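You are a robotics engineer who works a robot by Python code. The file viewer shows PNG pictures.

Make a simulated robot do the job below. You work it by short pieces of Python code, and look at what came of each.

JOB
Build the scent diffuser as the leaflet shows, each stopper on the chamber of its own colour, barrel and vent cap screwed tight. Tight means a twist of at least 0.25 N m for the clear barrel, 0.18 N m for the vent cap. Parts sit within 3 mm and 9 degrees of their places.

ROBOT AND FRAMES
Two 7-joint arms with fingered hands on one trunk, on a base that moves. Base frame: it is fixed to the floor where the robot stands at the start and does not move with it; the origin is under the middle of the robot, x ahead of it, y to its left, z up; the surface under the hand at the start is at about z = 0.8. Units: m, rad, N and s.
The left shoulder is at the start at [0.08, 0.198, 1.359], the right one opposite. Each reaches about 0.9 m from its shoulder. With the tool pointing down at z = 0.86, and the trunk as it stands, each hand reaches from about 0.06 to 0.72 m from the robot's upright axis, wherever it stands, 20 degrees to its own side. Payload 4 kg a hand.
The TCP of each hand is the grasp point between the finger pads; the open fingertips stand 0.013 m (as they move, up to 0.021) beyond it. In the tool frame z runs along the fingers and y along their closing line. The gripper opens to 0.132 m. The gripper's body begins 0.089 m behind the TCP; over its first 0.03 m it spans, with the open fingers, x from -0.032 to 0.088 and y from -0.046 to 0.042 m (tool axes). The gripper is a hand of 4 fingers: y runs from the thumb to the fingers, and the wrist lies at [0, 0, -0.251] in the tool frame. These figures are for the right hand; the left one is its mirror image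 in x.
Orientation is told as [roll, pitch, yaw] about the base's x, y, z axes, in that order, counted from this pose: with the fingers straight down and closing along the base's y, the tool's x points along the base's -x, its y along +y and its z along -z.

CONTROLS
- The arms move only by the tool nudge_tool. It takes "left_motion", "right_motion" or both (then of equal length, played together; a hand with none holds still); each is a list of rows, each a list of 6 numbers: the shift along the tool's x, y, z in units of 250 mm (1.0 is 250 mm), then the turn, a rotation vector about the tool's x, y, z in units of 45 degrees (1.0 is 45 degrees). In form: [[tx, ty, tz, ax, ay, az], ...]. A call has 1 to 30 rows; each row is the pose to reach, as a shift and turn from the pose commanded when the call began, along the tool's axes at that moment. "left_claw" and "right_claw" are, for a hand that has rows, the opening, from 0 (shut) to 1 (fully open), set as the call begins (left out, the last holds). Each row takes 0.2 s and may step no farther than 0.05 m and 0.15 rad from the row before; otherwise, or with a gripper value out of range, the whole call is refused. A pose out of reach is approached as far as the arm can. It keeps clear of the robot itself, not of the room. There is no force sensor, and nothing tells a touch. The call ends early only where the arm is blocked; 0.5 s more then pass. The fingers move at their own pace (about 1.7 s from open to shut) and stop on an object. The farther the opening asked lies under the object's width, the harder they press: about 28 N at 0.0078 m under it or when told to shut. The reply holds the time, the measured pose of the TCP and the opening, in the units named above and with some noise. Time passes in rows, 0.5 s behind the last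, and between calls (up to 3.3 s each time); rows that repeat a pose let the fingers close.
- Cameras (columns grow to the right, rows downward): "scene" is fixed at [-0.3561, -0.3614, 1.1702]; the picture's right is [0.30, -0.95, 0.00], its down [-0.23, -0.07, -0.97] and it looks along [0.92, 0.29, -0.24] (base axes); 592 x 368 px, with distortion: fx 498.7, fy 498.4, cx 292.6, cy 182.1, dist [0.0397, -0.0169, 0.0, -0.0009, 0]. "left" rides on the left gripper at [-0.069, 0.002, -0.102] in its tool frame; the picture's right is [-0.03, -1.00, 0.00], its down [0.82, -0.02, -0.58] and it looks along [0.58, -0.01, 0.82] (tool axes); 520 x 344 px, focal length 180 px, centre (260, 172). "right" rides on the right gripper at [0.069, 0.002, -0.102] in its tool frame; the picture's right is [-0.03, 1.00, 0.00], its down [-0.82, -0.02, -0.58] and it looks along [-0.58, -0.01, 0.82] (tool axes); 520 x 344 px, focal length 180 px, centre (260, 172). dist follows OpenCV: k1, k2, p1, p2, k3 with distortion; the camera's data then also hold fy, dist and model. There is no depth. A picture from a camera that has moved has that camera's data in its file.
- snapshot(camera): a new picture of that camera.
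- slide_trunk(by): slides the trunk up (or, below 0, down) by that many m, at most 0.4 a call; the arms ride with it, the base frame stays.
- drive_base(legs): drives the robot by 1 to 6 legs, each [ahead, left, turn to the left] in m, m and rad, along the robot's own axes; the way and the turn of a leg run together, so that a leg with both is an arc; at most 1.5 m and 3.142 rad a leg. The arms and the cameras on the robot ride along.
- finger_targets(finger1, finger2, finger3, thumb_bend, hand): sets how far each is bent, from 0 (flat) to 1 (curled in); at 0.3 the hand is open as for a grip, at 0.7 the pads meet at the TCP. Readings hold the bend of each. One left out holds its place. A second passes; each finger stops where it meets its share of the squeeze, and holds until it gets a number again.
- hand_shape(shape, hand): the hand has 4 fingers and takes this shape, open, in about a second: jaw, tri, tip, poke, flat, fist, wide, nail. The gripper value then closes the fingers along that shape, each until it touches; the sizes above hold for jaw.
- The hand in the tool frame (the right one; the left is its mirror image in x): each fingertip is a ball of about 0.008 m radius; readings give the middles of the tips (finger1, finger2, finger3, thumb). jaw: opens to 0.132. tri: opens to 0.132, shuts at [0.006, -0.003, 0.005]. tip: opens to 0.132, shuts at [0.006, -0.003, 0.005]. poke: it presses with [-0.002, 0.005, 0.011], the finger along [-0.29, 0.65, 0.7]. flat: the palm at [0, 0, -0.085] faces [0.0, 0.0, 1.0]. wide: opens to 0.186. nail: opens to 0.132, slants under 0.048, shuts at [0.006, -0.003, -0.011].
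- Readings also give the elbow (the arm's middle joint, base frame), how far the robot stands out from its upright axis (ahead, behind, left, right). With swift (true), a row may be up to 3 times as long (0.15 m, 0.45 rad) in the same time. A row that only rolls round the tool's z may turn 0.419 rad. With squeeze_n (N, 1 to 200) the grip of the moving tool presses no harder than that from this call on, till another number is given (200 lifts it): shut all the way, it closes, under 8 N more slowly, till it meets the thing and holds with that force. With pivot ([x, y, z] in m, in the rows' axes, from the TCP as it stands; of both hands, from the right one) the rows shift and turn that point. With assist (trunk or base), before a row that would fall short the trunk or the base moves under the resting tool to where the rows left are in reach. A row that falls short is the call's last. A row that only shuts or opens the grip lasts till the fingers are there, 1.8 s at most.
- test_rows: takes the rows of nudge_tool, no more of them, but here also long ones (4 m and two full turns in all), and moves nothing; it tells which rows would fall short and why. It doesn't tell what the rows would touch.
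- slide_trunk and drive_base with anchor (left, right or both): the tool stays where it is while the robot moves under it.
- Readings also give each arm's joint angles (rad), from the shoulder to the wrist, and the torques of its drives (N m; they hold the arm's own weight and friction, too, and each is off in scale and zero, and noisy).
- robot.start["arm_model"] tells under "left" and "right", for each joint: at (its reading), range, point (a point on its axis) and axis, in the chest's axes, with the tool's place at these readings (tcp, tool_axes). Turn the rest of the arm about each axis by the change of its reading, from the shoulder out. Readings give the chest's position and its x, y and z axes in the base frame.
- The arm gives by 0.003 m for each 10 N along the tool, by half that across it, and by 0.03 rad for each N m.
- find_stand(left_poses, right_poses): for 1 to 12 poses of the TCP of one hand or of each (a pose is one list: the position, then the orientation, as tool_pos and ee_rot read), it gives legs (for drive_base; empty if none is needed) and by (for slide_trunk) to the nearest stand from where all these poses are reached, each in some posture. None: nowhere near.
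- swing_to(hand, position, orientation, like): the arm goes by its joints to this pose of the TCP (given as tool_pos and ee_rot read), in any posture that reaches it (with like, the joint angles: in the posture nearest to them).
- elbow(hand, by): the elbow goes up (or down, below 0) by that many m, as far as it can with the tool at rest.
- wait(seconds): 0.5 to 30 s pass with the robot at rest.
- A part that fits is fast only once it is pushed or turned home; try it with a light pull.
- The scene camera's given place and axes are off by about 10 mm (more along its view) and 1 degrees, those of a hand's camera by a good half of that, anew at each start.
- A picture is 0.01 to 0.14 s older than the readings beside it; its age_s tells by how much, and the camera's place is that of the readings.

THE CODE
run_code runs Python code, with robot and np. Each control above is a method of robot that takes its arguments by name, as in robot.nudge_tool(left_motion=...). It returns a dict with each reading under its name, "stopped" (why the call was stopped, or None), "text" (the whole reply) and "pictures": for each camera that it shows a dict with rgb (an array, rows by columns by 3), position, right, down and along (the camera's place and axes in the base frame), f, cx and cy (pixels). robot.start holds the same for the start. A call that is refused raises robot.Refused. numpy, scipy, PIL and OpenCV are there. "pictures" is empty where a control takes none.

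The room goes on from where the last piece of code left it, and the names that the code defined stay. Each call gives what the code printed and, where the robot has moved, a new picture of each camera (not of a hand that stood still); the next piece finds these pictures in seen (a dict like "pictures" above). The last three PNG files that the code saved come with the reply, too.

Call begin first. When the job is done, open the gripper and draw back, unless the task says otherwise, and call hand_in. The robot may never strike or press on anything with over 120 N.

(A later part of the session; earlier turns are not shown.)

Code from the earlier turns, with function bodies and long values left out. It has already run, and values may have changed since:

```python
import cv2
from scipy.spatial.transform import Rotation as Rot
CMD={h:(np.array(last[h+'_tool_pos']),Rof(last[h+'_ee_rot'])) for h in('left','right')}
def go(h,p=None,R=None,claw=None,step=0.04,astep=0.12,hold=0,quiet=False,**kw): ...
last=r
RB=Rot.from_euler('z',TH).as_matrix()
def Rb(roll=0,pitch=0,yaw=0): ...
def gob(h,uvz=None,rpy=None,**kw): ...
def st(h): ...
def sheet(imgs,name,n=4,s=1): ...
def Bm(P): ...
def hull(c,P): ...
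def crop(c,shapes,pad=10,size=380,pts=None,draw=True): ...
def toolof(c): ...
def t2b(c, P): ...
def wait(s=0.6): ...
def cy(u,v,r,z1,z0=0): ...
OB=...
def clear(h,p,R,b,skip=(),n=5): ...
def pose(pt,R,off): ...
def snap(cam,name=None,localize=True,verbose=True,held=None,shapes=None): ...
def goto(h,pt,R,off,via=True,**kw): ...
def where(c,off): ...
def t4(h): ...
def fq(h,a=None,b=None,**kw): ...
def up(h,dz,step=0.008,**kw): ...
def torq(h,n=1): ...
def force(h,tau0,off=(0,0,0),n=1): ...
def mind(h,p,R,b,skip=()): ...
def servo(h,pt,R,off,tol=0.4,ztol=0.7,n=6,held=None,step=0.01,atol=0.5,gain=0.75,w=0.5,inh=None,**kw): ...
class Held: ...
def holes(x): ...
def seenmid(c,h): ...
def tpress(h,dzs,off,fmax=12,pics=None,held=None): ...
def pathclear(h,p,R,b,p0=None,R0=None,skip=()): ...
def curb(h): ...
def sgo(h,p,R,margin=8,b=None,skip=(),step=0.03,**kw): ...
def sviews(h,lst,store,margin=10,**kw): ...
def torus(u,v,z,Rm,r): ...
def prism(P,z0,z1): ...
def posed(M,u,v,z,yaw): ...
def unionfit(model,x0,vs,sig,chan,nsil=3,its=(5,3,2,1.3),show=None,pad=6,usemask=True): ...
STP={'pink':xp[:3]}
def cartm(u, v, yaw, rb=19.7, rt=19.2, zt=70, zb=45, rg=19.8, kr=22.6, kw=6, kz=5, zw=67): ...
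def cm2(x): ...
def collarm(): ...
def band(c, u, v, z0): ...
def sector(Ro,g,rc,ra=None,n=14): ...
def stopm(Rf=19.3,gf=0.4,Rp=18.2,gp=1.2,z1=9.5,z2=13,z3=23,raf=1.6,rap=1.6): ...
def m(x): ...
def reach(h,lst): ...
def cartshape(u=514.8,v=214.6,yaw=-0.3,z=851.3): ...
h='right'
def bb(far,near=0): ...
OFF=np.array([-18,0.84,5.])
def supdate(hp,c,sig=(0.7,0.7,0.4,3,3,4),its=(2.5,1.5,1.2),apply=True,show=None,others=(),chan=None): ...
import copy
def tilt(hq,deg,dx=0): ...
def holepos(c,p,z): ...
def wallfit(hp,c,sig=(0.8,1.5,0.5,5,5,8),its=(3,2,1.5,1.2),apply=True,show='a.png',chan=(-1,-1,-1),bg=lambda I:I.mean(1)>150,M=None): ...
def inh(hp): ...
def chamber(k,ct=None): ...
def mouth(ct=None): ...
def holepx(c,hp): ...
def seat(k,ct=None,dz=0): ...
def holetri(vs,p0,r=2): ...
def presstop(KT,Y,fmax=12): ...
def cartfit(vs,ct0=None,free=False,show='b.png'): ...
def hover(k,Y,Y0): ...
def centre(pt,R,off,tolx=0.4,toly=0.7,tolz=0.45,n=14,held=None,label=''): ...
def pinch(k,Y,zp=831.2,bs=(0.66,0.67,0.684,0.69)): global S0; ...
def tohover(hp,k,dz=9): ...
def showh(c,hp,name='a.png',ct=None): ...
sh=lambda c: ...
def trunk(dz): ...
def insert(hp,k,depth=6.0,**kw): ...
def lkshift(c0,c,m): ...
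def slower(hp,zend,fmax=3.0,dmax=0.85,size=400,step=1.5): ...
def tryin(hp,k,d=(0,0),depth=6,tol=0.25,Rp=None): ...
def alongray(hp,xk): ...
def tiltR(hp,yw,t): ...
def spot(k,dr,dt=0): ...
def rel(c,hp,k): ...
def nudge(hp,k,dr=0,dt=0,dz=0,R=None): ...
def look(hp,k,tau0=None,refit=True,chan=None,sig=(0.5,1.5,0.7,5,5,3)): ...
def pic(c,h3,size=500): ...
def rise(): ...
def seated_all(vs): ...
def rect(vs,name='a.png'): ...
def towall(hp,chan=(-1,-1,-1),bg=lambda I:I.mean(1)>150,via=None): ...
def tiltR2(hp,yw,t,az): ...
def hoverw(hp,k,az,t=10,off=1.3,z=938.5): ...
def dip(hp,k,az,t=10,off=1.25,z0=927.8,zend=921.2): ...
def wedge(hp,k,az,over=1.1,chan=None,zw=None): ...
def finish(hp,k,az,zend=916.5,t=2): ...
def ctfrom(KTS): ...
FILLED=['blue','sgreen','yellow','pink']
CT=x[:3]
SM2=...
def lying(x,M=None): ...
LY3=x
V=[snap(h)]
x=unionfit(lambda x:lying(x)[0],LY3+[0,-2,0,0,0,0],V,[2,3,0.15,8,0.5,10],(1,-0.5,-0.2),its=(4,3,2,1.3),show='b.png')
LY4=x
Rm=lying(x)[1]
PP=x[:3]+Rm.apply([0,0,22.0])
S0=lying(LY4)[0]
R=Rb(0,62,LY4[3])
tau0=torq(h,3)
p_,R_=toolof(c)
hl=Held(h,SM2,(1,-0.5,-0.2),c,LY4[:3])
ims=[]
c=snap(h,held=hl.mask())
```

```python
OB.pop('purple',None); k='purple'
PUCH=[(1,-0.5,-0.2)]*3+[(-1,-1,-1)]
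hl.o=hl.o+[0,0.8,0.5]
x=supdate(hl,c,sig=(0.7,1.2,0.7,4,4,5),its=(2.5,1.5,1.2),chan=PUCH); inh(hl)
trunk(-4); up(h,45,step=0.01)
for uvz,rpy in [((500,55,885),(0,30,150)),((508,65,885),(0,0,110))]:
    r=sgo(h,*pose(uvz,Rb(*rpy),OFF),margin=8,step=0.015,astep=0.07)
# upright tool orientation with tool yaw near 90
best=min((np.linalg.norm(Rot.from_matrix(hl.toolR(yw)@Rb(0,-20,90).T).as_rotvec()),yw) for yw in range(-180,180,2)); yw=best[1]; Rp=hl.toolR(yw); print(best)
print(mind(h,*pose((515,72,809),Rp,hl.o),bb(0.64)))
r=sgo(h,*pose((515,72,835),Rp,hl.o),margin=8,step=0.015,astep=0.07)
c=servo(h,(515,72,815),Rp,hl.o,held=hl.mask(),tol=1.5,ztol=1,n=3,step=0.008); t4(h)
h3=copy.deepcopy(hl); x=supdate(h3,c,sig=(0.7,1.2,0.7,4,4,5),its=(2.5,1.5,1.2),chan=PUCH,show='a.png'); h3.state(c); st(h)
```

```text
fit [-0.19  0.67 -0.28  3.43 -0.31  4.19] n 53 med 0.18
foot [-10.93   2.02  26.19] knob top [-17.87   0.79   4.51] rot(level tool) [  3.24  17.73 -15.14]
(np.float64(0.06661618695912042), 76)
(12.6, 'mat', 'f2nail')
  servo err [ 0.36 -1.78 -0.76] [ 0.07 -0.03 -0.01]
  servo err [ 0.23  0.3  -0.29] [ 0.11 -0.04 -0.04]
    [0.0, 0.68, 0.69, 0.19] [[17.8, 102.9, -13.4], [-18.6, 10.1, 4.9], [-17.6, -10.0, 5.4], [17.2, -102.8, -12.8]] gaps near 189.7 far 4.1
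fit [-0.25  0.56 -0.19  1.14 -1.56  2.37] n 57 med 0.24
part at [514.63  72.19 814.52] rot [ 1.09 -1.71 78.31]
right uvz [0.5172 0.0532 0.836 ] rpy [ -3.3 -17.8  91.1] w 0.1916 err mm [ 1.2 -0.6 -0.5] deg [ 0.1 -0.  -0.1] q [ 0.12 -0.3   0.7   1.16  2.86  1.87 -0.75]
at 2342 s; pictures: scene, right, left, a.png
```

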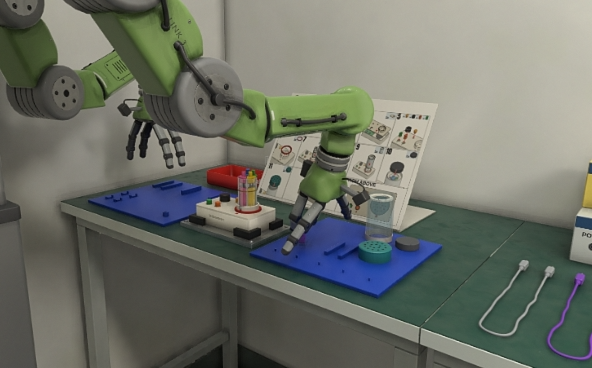

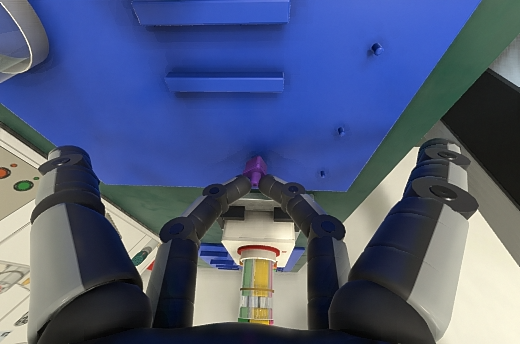

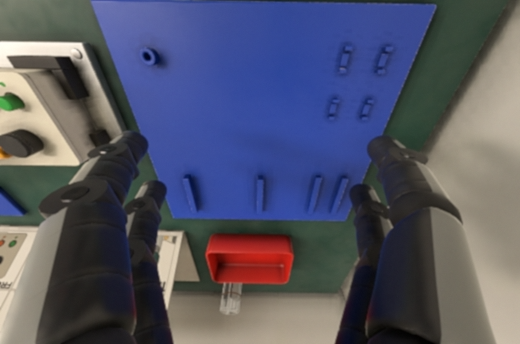

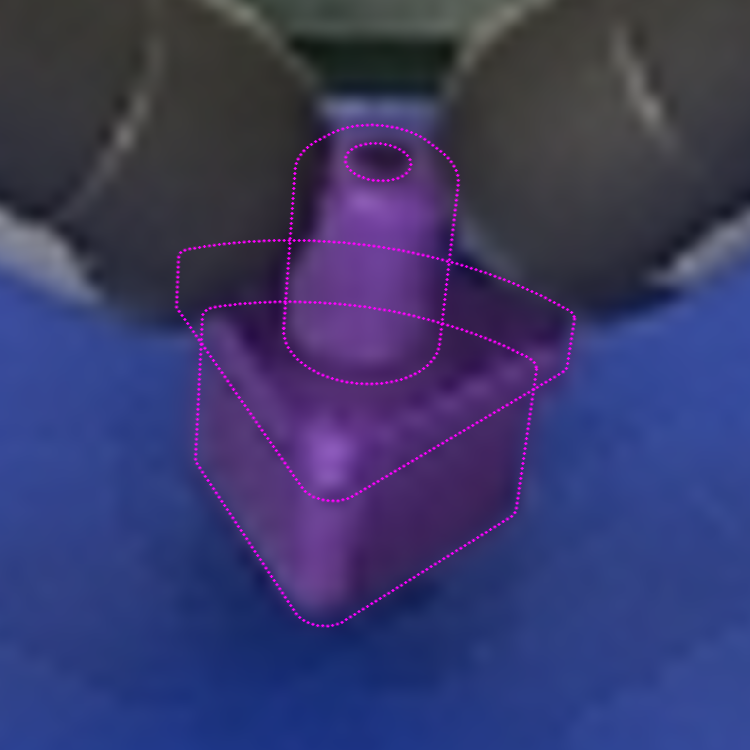

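```python
hl=h3; c0=snap(h,verbose=False,held=hl.mask()); c=c0
m=np.zeros((344,520),np.uint8)
for P in (hl.pts()[0],hl.pts()[2]): cv2.fillConvexPoly(m,np.round(hull(c,t2b(c,P))).astype(np.int32),1)
m=cv2.erode(m,np.ones((2,2),np.uint8))>0
for dz in (2.5,1.5,0.8,0.8,0.8,0.8,0.8):
    trunk(-dz); wait(0.5); c=snap(h,verbose=False,held=hl.mask()); d=lkshift(c0,c,m); print(np.round(where(c,hl.o),2),d)
    if np.linalg.norm(d)>0.35 or where(c,hl.o)[2]<808.4: break
fq(h,b=0.672); fq(h,b=0.645); wait(0.5); c=snap(h); ft=where(c,hl.o)
sheet([crop(c,[t2b(c,P) for P in hl.pts()],size=600,pad=12)],'a.png',1)
STP[k]=np.array([ft[0],ft[1],78.3])
for Y_ in (-12,168,-5,0,10): print(Y_,mind(h,*pose((*STP[k][:2],831.2),Rb(0,0,Y_),OFF),bb(0.645),skip=('mat',)))
```

```text
[514.12  72.75 811.77] [ 0.1 -0.1]
[514.02  71.92 810.32] [0.1 0. ]
[513.92  72.04 810.41] [0.1 0. ]
[514.52  72.49 809.54] [-0.1  0.4]
    [0.0, 0.67, 0.67, 0.19] [[17.8, 102.9, -13.4], [-17.7, 13.6, 6.3], [-17.4, -12.2, 6.0], [17.2, -102.8, -12.8]] gaps near 189.7 far 9.8
    [0.0, 0.65, 0.64, 0.18] [[17.8, 102.9, -13.4], [-17.8, 17.2, 6.2], [-17.8, -17.0, 6.5], [17.2, -102.8, -12.8]] gaps near 189.7 far 18.2
loc right pts 1 / 1 edges 60 / 69 shift [ 0.2 -0.2 -0.1] [ 0.  -0.1 -0.1]
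-12 (-8.8, 'cov', 'f1d')
168 (5.3, 'cov', 'thd')
-5 (-8.8, 'cov', 'f1d')
0 (-8.8, 'cov', 'f1d')
10 (3.1, 'cov', 'f1d')
at 2349 s; pictures: scene, right, left, a.png
```

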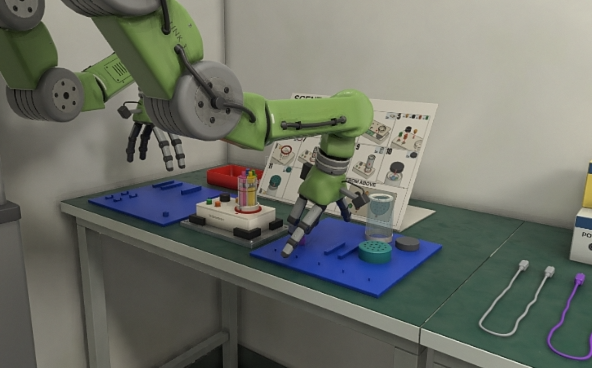

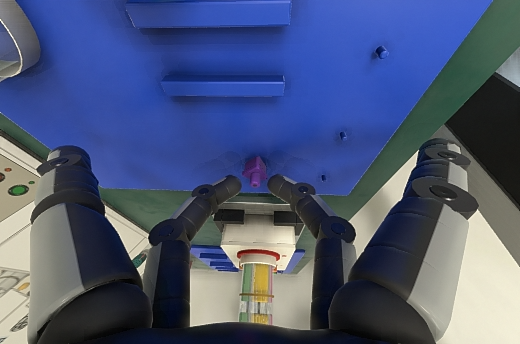

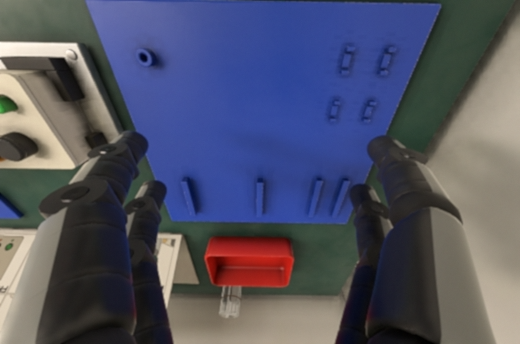

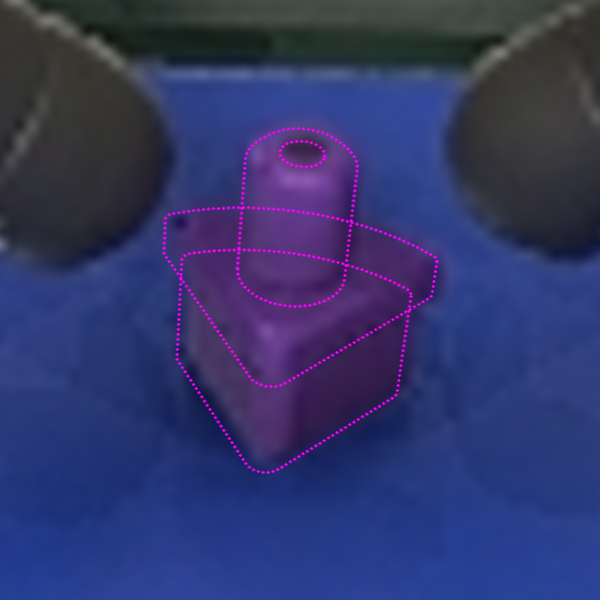

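```python
up(h,40,step=0.008); dz=(1.424-last['chest position'][2])*1e3
if dz>3: trunk(dz)
OB['purple']=cy(*STP[k][:2],11,821.5); OB['purplek']=cy(*STP[k][:2],4,832)
Y=-11
for nb in (0.3,0.36,0.42): clear(h,*pose((*STP[k][:2],831.2),Rb(0,0,Y),OFF),bb(0.645,nb),skip=('mat',k,k+'k'),n=3)
fq(h,a=0.38,b=0.63); wait(1); V=[]
for yy,dz in ((90,50),(40,50),(Y,25)):
    p,R=pose((*STP[k][:2],831.2+dz),Rb(0,0,yy),OFF); r=sgo(h,p,R,margin=9)
    if r is None: print('skipped',yy); continue
    wait(0.6); V.append(snap(h))
x4=unionfit(lambda x:posed(SM2,x[0],x[1],x[3],x[2]),np.r_[STP[k],809],V,[2,2,5,2],PUCH,show='a.png')
print('hole',holetri(V,(*x4[:2],831.8)),'was',STP[k]); t4(h)
```

```text
clear [(2.1, 'fixR', 'f1nail'), (8.2, 'pin2', 'thnail'), (12.9, 'cov', 'f1m')]
clear [(11.6, 'pin2', 'thnail'), (11.8, 'fixR', 'f1d'), (18.6, 'cov', 'f1m')]
clear [(14.1, 'pin1', 'thd'), (20.2, 'pin2', 'thnail'), (20.6, 'fixR', 'f1d')]
    [0.09, 0.63, 0.63, 0.31] [[18.2, 93.2, -5.8], [-18.1, 19.0, 6.3], [-17.6, -19.8, 5.9], [17.5, -82.6, 0.7]] gaps near 159.9 far 22.8
loc right pts 3 / 5 edges 69 / 72 shift [ 0.3 -0.1  0. ] [ 0.1 -0.2 -0.1]
loc right pts 65 / 76 edges 104 / 114 shift [ 0.2 -0.  -0.1] [-0.1 -0.3 -0.5]
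loc right pts 45 / 55 edges 365 / 442 shift [ 0.4  0.1 -0.8] [-0.2 -0.1 -0.7]
fit [515.72  73.18  78.64 808.77] n 159 med 0.31
hole [515.4765  72.8759 831.9617] was [514.5264  72.3039  78.3   ]
    [0.1, 0.63, 0.63, 0.39] [[18.0, 93.3, -3.1], [-18.1, 19.0, 6.3], [-17.6, -19.8, 5.9], [18.2, -65.1, 4.9]] gaps near 142.6 far 22.8
at 2360 s; pictures: scene, right, left, a.png
```

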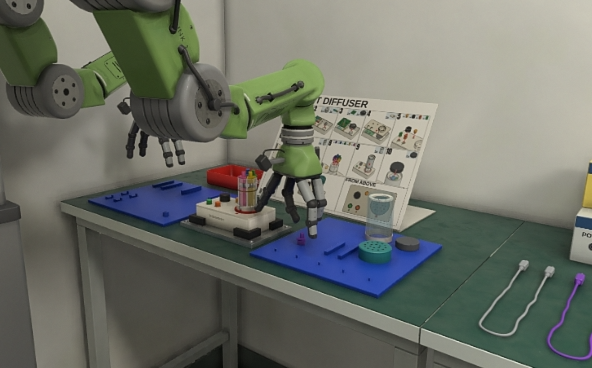

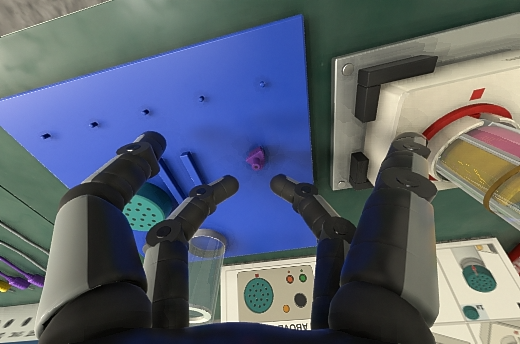

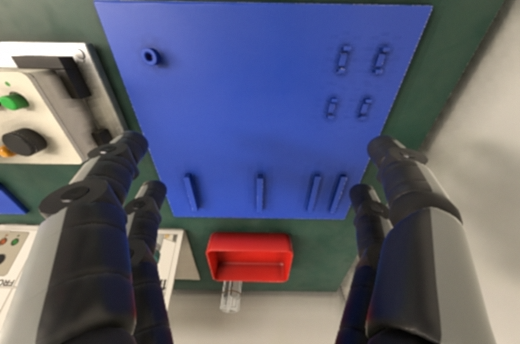

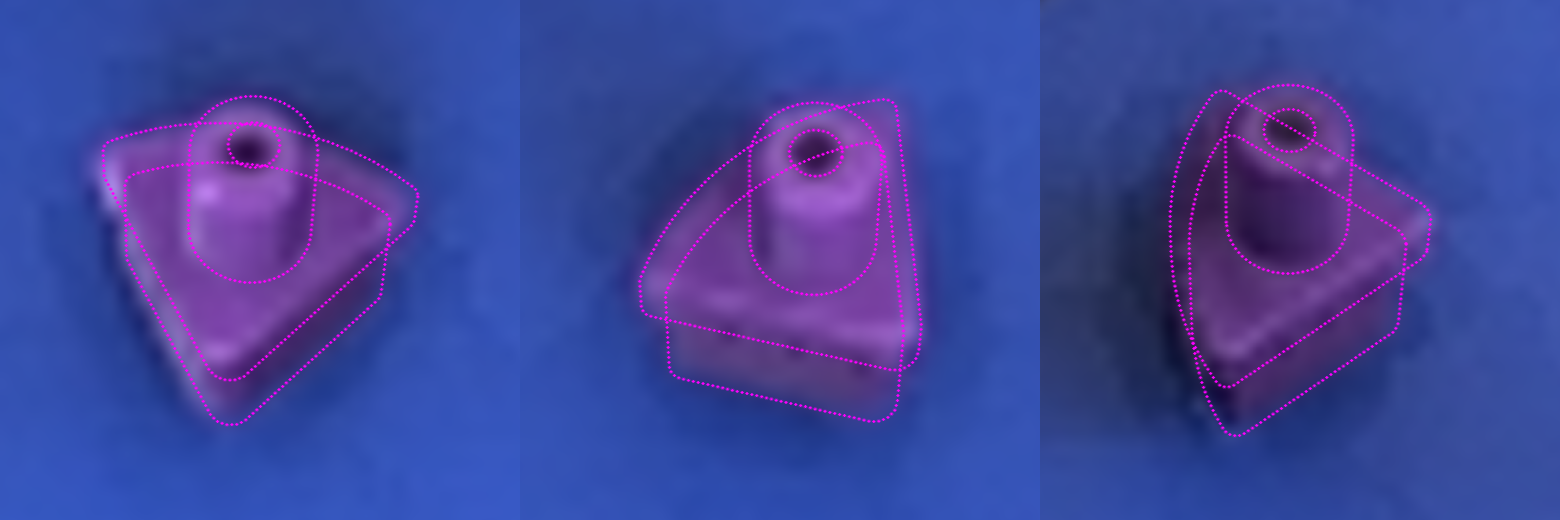

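```python
for i in range(4):
    fq(h,a=0.38+0.005*i); wait(0.5)
    if abs(last[h+'_bend'][0]-0.385)<0.025: break
t4(h); b=curb(h); print(b,mind(h,*pose((*STP[k][:2],831.2),Rb(0,0,Y),OFF),[b[0],0.645,0.645,0.38],skip=('mat',k,k+'k')))
STP[k]=np.array([515.6,73.0,79.0])
if b[0]>0.34:
    hp=pinch(k,Y,zp=831.2,bs=(0.66,0.672,0.684,0.69))
```

```text
[0.11, 0.63, 0.63, 0.39] [[18.4, 92.7, -4.0], [-18.1, 19.0, 6.3], [-17.6, -19.8, 5.9], [18.2, -65.1, 4.9]] gaps near 142.1 far 22.8
    [0.11, 0.63, 0.63, 0.39] [[18.1, 92.4, -3.9], [-18.1, 19.0, 6.3], [-17.6, -19.8, 5.9], [18.2, -65.1, 4.9]] gaps near 141.7 far 22.8
    [0.14, 0.63, 0.63, 0.41] [[18.2, 89.5, -3.8], [-18.1, 19.0, 6.3], [-17.6, -19.8, 5.9], [18.3, -63.5, 6.2]] gaps near 137.3 far 22.8
    [0.24, 0.63, 0.63, 0.41] [[17.6, 80.0, 2.7], [-18.1, 19.0, 6.3], [-17.6, -19.8, 5.9], [18.3, -63.5, 6.2]] gaps near 127.5 far 22.8
    [0.27, 0.63, 0.63, 0.41] [[18.0, 76.8, 3.7], [-18.1, 19.0, 6.3], [-17.6, -19.8, 5.9], [18.3, -63.5, 6.2]] gaps near 124.3 far 22.8
[0.27, 0.63, 0.63, 0.27] (-1.3, 'fixR', 'f1nail')
at 2367 s; pictures: scene, right
```

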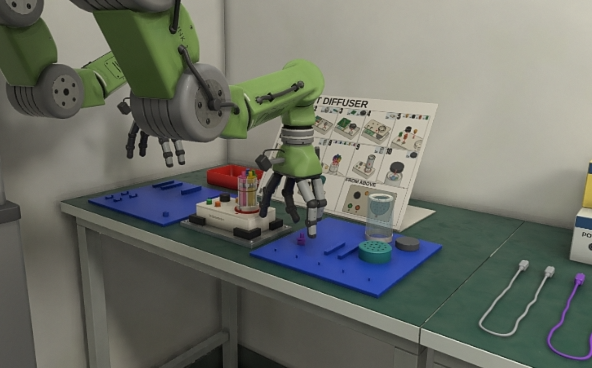

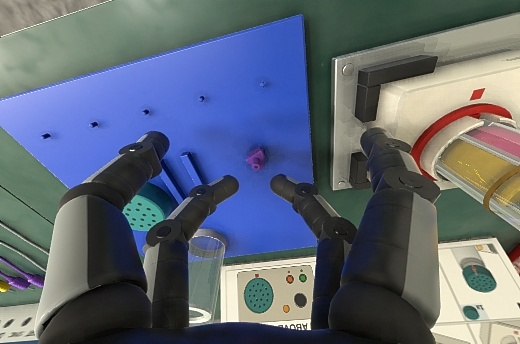

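```python
for i in range(6):
    fq(h,a=0.38+0.005*(i%2)); wait(0.7)
    if abs(last[h+'_bend'][0]-0.385)<0.02: break
t4(h); b=curb(h); print(b,mind(h,*pose((*STP[k][:2],831.2),Rb(0,0,Y),OFF),[b[0],0.645,0.645,0.38],skip=('mat',k,k+'k')))
hp=None
if b[0]>0.35:
    hp=pinch(k,Y,zp=831.2,bs=(0.66,0.672,0.684,0.69))
```

```text
[0.3, 0.63, 0.63, 0.39] [[18.3, 74.2, 3.7], [-18.1, 19.0, 6.3], [-17.6, -19.8, 5.9], [17.2, -64.5, 4.7]] gaps near 122.7 far 22.8
    [0.3, 0.63, 0.63, 0.39] [[18.2, 73.3, 4.2], [-18.1, 19.0, 6.3], [-17.6, -19.8, 5.9], [17.2, -64.5, 4.7]] gaps near 121.8 far 22.8
    [0.3, 0.63, 0.63, 0.39] [[18.2, 73.3, 4.2], [-18.1, 19.0, 6.3], [-17.6, -19.8, 5.9], [17.2, -64.5, 4.7]] gaps near 121.8 far 22.8
    [0.3, 0.63, 0.63, 0.39] [[18.2, 73.3, 4.2], [-18.1, 19.0, 6.3], [-17.6, -19.8, 5.9], [17.2, -64.5, 4.7]] gaps near 121.8 far 22.8
    [0.3, 0.63, 0.63, 0.39] [[18.2, 73.3, 4.2], [-18.1, 19.0, 6.3], [-17.6, -19.8, 5.9], [17.2, -64.5, 4.7]] gaps near 121.8 far 22.8
    [0.3, 0.63, 0.63, 0.39] [[18.2, 73.3, 4.2], [-18.1, 19.0, 6.3], [-17.6, -19.8, 5.9], [17.2, -64.5, 4.7]] gaps near 121.8 far 22.8
    [0.3, 0.63, 0.63, 0.39] [[18.2, 73.3, 4.2], [-18.1, 19.0, 6.3], [-17.6, -19.8, 5.9], [17.2, -64.5, 4.7]] gaps near 121.8 far 22.8
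[0.3, 0.63, 0.63, 0.3] (1.4, 'fixR', 'f1nail')
at 2377 s; pictures: scene
```

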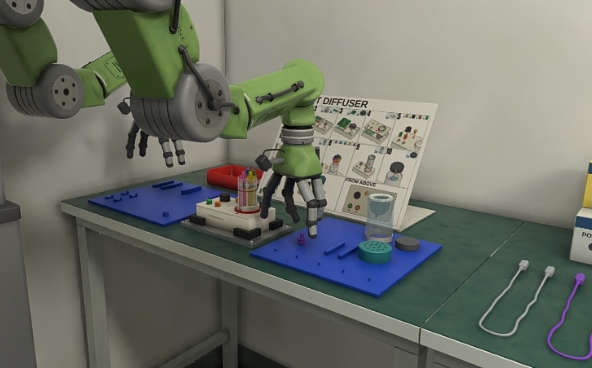

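```python
go(h,hold=1,squeeze_n=20,quiet=True); fq(h,a=0.39); wait(0.8); t4(h)
go(h,hold=1,squeeze_n=6,quiet=True); t4(h)
b=curb(h); print(b,mind(h,*pose((*STP[k][:2],831.2),Rb(0,0,Y),OFF),[b[0],0.645,0.645,0.38],skip=('mat',k,k+'k')))
if b[0]>0.35:
    hp=pinch(k,Y,zp=831.2,bs=(0.66,0.672,0.684,0.69))
```

```text
[0.39, 0.63, 0.63, 0.41] [[18.1, 59.3, 4.7], [-18.1, 19.0, 6.3], [-17.6, -19.8, 5.9], [18.6, -61.0, 6.1]] gaps near 104.3 far 22.8
    [0.39, 0.63, 0.63, 0.41] [[18.1, 59.3, 4.7], [-18.1, 19.0, 6.3], [-17.6, -19.8, 5.9], [18.6, -61.0, 6.1]] gaps near 104.3 far 22.8
    [0.39, 0.63, 0.63, 0.41] [[18.1, 59.3, 4.7], [-18.1, 19.0, 6.3], [-17.6, -19.8, 5.9], [18.1, -61.8, 5.9]] gaps near 105.1 far 22.8
[0.39, 0.63, 0.63, 0.39] (15.2, 'pin2', 'thnail')
    [0.39, 0.64, 0.64, 0.41] [[18.1, 59.3, 4.7], [-18.4, 17.9, 6.5], [-17.5, -17.6, 5.9], [18.1, -61.8, 5.9]] gaps near 105.1 far 19.5
  servo err [-1.45  0.42 -0.34] [ 0.09 -0.03 -0.02]
  servo err [-0.06 -0.25  0.19] [ 0.1  -0.03  0.02]
  e(tool) [-0.4  -0.3  -0.47];  e(tool) [-0.57  0.89  0.16];  e(tool) [-0.71  0.5  -0.28];  e(tool) [-0.08 -0.91 -0.08];  e(tool) [ 0.02 -0.96 -0.15];  e(tool) [-0.03 -0.93 -0.09];  e(tool) [ 0.58 -0.08 -0.65];  e(tool) [-0.21  0.43  0.19];
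    [0.39, 0.66, 0.66, 0.41] [[18.1, 59.3, 4.7], [-18.0, 16.1, 5.8], [-17.9, -15.6, 6.0], [18.1, -61.8, 5.9]] gaps near 105.1 far 15.7
    [0.39, 0.67, 0.67, 0.41] [[18.1, 59.3, 4.7], [-17.5, 12.5, 5.6], [-17.8, -13.5, 5.4], [18.1, -61.8, 5.9]] gaps near 105.1 far 10.0
    [0.39, 0.68, 0.68, 0.41] [[18.1, 59.3, 4.7], [-17.7, 11.8, 6.3], [-18.1, -11.6, 6.4], [18.1, -61.8, 5.9]] gaps near 105.1 far 7.4
    [0.39, 0.68, 0.68, 0.41] [[18.1, 59.3, 4.7], [-17.5, 9.6, 5.0], [-18.7, -10.2, 5.5], [18.1, -61.8, 5.9]] gaps near 105.1 far 3.8
loc right pts 25 / 35 edges 332 / 394 shift [-0.5 -0.1 -0.8] [-0.3 -0.7  0.1]
part at [515.43  73.   813.19] rot [ 0.01  0.05 78.97]
    [0.39, 0.69, 0.68, 0.41] [[18.1, 59.3, 4.7], [-17.5, 9.6, 5.0], [-17.5, -10.6, 4.7], [18.1, -61.8, 5.9]] gaps near 105.1 far 4.2
at 2396 s; pictures: scene, right, left, a.png
```

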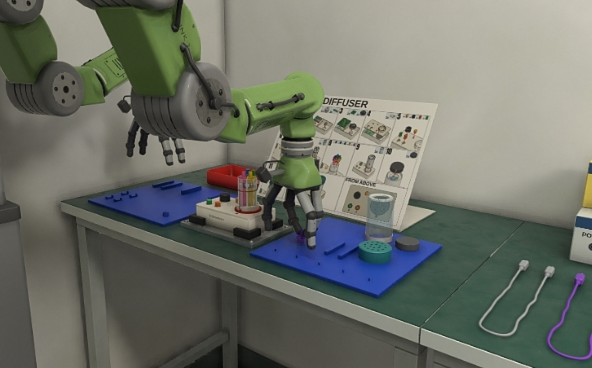

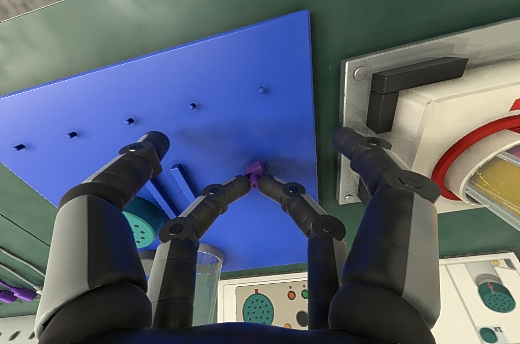

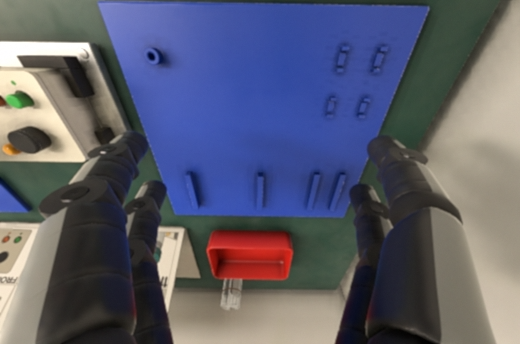

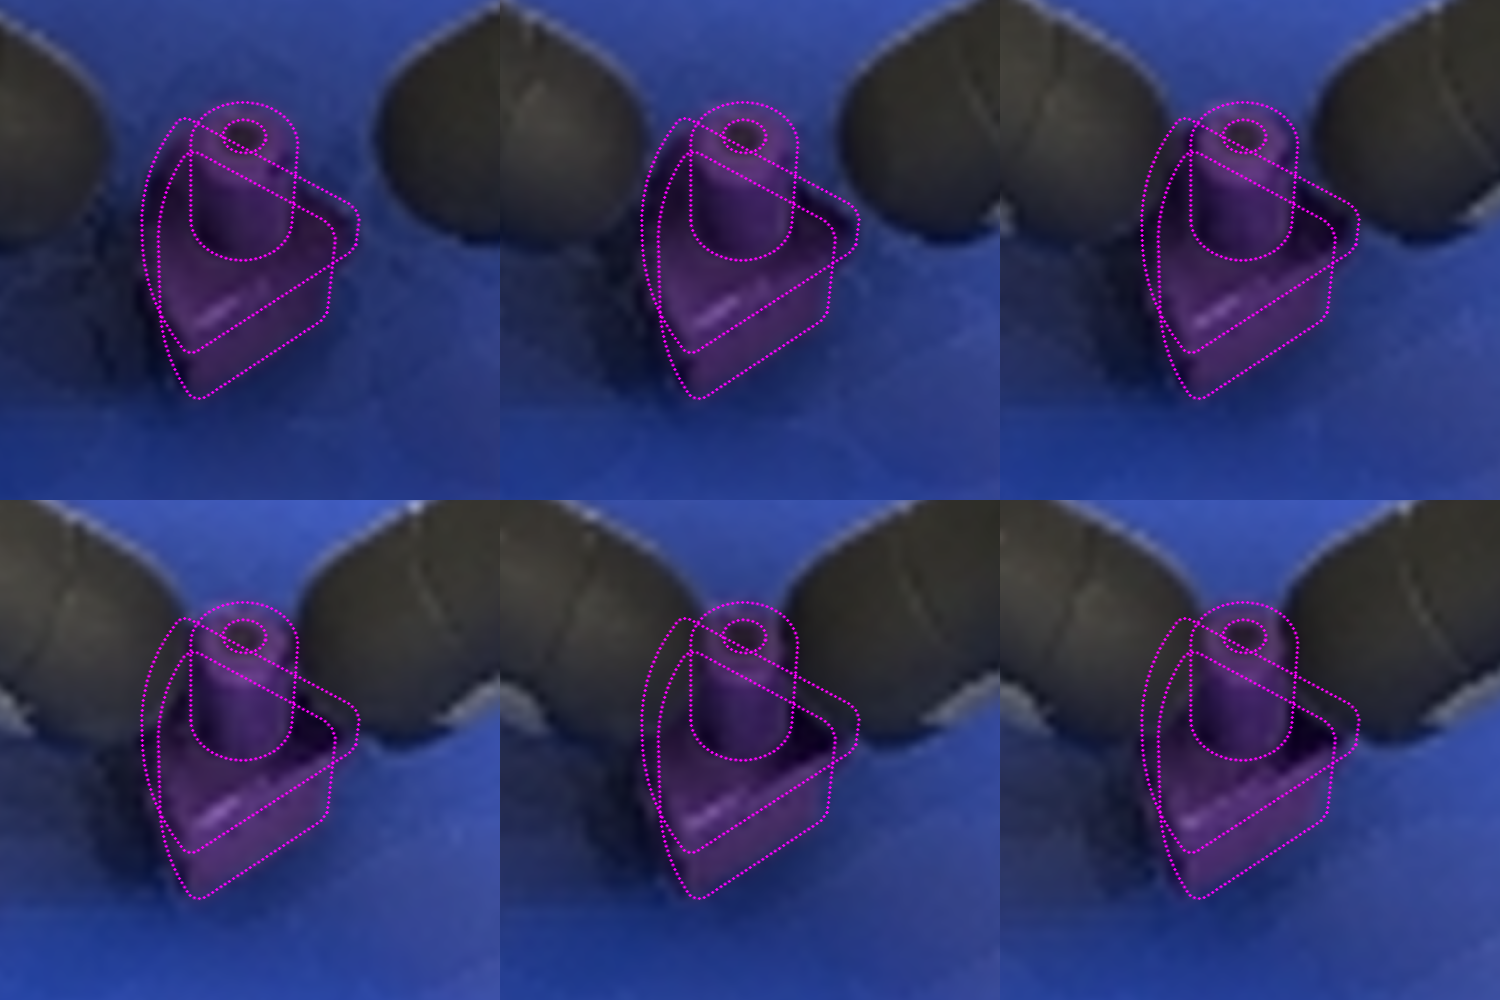

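```python
import inspect, datetime
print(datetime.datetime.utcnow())
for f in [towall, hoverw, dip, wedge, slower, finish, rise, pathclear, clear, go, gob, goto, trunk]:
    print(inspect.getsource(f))
print(h,k, st() if callable(st) else st)
```

```text
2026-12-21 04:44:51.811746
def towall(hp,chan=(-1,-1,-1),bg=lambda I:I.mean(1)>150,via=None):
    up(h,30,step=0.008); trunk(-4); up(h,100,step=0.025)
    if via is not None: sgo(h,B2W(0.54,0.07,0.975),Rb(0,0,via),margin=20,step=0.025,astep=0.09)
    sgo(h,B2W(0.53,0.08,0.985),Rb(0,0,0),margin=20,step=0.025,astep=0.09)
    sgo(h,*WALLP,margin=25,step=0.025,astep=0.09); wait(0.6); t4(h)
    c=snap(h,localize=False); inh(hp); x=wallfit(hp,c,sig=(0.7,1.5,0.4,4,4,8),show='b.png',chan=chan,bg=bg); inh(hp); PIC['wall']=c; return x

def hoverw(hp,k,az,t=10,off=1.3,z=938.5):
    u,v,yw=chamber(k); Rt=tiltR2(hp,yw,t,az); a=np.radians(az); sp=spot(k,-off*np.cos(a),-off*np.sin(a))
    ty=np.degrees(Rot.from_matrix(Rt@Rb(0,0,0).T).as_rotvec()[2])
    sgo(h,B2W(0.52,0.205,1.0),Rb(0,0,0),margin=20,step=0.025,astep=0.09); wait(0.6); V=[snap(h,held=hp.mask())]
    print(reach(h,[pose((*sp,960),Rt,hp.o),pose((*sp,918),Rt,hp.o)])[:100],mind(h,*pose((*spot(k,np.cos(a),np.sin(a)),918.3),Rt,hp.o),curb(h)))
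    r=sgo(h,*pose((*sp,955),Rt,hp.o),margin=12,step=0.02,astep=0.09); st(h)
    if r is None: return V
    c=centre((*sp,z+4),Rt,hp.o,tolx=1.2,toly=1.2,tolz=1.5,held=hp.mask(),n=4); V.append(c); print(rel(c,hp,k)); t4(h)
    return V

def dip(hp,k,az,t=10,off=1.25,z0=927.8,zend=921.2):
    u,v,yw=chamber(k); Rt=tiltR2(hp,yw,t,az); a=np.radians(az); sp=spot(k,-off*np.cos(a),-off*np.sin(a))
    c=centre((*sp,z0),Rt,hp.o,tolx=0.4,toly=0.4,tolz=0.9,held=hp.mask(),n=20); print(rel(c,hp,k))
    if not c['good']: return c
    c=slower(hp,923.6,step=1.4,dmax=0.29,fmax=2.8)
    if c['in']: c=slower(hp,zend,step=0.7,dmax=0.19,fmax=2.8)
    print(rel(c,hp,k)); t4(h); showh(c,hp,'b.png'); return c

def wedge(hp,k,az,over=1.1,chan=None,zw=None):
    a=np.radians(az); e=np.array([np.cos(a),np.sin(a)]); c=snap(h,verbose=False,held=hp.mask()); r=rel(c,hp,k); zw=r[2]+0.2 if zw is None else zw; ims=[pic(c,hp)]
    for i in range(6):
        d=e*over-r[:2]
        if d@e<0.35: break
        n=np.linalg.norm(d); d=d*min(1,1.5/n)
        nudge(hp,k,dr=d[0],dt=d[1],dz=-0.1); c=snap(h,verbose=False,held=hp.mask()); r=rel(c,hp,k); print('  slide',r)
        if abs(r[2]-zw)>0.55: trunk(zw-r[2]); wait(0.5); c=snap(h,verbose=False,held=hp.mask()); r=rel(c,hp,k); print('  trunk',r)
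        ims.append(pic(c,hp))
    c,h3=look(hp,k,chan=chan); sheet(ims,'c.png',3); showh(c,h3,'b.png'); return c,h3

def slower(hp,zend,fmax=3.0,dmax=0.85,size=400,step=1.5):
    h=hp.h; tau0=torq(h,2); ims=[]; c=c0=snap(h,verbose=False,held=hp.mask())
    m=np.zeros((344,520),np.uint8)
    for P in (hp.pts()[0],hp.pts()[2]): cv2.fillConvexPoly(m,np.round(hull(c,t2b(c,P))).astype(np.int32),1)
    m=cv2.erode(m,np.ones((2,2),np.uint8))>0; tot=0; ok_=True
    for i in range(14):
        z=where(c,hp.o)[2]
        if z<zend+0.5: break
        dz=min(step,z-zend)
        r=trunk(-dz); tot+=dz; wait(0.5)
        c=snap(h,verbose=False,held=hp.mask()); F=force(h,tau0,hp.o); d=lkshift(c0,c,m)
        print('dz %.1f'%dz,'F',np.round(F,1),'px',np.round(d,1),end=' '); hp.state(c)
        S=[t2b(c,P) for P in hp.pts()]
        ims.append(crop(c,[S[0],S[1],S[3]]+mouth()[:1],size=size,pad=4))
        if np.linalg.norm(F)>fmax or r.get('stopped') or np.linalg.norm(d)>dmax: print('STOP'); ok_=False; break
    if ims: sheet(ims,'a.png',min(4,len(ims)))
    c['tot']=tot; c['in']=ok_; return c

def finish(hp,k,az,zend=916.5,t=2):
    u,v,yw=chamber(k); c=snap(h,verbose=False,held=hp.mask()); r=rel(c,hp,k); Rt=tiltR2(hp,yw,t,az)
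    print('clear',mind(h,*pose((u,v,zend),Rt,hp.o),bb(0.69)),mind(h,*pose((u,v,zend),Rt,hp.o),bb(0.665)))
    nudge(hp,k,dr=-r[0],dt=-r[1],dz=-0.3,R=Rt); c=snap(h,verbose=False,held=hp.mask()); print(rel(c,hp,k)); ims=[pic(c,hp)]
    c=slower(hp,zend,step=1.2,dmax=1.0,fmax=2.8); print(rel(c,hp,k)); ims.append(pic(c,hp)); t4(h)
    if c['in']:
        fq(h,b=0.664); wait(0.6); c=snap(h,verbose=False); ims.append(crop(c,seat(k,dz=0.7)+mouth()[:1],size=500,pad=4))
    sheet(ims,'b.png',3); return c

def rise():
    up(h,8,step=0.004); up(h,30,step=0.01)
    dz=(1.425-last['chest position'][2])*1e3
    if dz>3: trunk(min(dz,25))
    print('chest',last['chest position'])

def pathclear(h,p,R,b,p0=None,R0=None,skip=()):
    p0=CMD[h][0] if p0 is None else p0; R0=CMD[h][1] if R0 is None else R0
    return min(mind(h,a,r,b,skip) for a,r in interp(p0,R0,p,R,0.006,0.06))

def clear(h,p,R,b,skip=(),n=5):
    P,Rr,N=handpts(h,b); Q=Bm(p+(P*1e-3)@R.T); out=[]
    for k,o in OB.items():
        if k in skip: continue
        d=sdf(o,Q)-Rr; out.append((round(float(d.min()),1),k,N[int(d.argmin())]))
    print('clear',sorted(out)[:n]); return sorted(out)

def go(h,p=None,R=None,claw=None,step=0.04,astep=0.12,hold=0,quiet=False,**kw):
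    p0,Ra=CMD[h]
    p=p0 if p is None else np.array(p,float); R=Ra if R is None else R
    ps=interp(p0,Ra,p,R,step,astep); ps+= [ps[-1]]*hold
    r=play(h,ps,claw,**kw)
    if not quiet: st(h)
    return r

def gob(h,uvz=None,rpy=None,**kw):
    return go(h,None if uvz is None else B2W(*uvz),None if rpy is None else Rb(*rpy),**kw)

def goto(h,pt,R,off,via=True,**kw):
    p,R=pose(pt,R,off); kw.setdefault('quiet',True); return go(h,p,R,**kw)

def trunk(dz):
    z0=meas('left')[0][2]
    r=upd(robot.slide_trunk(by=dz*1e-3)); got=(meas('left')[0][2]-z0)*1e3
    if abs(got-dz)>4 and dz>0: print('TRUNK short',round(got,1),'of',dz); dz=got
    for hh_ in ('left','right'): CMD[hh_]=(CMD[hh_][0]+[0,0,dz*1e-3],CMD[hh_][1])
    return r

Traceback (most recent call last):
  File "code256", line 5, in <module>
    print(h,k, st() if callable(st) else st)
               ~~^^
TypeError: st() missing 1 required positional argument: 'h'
at 2396 s; pictures: none, as the robot has not moved
```

```python
st(h); print(last['chest position'], curb(h))
print(pathclear(h,CMD[h][0]+[0,0,0.13],CMD[h][1],curb(h)))
x=towall(hp); print(x, last['chest position'])
```

```text
right uvz [0.4984 0.0763 0.8396] rpy [  0.1   0.1 -11. ] w 0.1067 err mm [ 0.3  0.3 -0.4] deg [0.1 0.  0. ] q [-0.16 -0.25  0.53  1.35  2.49  1.99  1.25]
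[0.1451, 0.1865, 1.4235] [0.39, 0.69, 0.68, 0.39]
(18.2, 'fixR', 'f1nail')
    [0.39, 0.69, 0.69, 0.41] [[17.9, 59.9, 6.2], [-17.5, 9.6, 5.0], [-18.1, -9.9, 5.5], [17.2, -63.7, 6.2]] gaps near 107.6 far 3.5
foot [-17.78   0.36  26.81] knob top [-17.79   0.41   4.01] rot(level tool) [-0.13  0.02 89.99]
fit [ 0.31  0.23 -0.1   0.51 -1.38 -1.3 ] n 39 med 0.12
foot [-17.55   0.67  26.9 ] knob top [-17.75   0.17   4.11] rot(level tool) [ 1.25  0.52 88.68]
[ 0.3064  0.2338 -0.0975  0.5131 -1.3772 -1.2953] [0.1452, 0.186, 1.4225]
at 2404 s; pictures: scene, right, left, b.png
```

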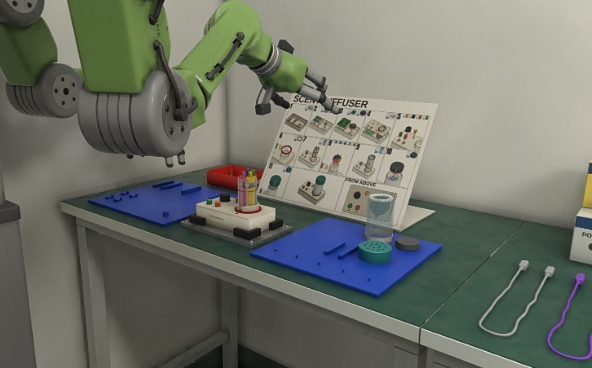

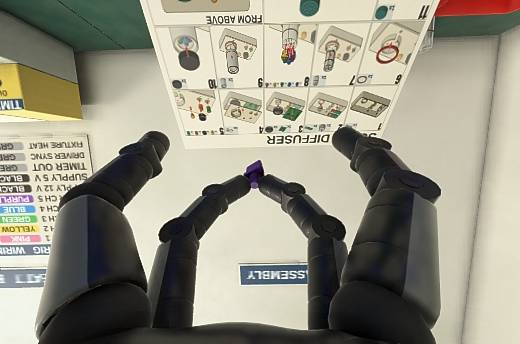

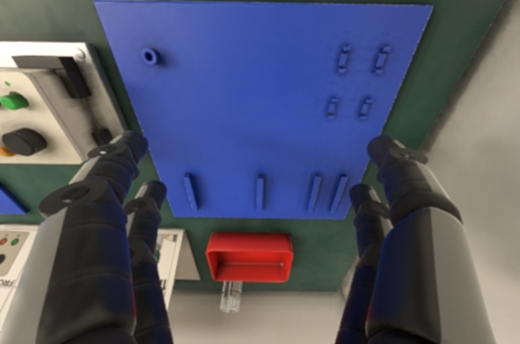

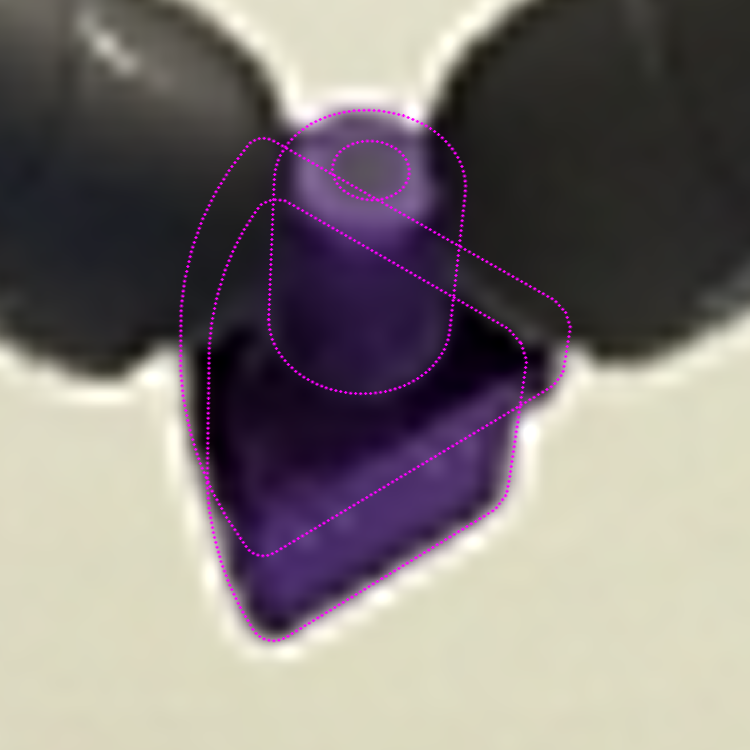

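```python
az=75
print([kk for kk in OB if kk.endswith('in')], FILLED, CT)
V=hoverw(hp,k,az); rect(V,'c.png'); showh(V[-1],hp)
```

```text
['bin', 'bluein', 'sgreenin', 'yellowin', 'pinkin'] ['blue', 'sgreen', 'yellow', 'pink'] [514.9587 215.2305   1.2083]
loc right pts 199 / 226 edges 133 / 172 shift [ 0.4  0.4 -0.5] [-0.1  0.8 -0.3]
every row is in reach
right fingertips at the last pose, as now bent (base frame): [[0.518, 0.106, 0 (-2.0, 'pinkin', 'f3d')
right uvz [0.4901 0.2199 0.9779] rpy [ -4.  -10.1  20.7] w 0.1067 err mm [-1.4  0.4 -0.5] deg [ 0.1  0.1 -0. ] q [-0.61 -0.33  0.82  1.51  2.17  2.33  0.91]
  e(tool) [ 0.76  1.52 -0.72];  e(tool) [-0.04 -0.23  0.2 ];
[ -0.58  -1.33 942.33]
    [0.39, 0.69, 0.69, 0.41] [[17.9, 59.9, 6.2], [-17.5, 9.6, 5.0], [-18.1, -9.9, 5.5], [17.2, -63.7, 6.2]] gaps near 107.6 far 3.5
at 2412 s; pictures: scene, right, c.png, a.png
```

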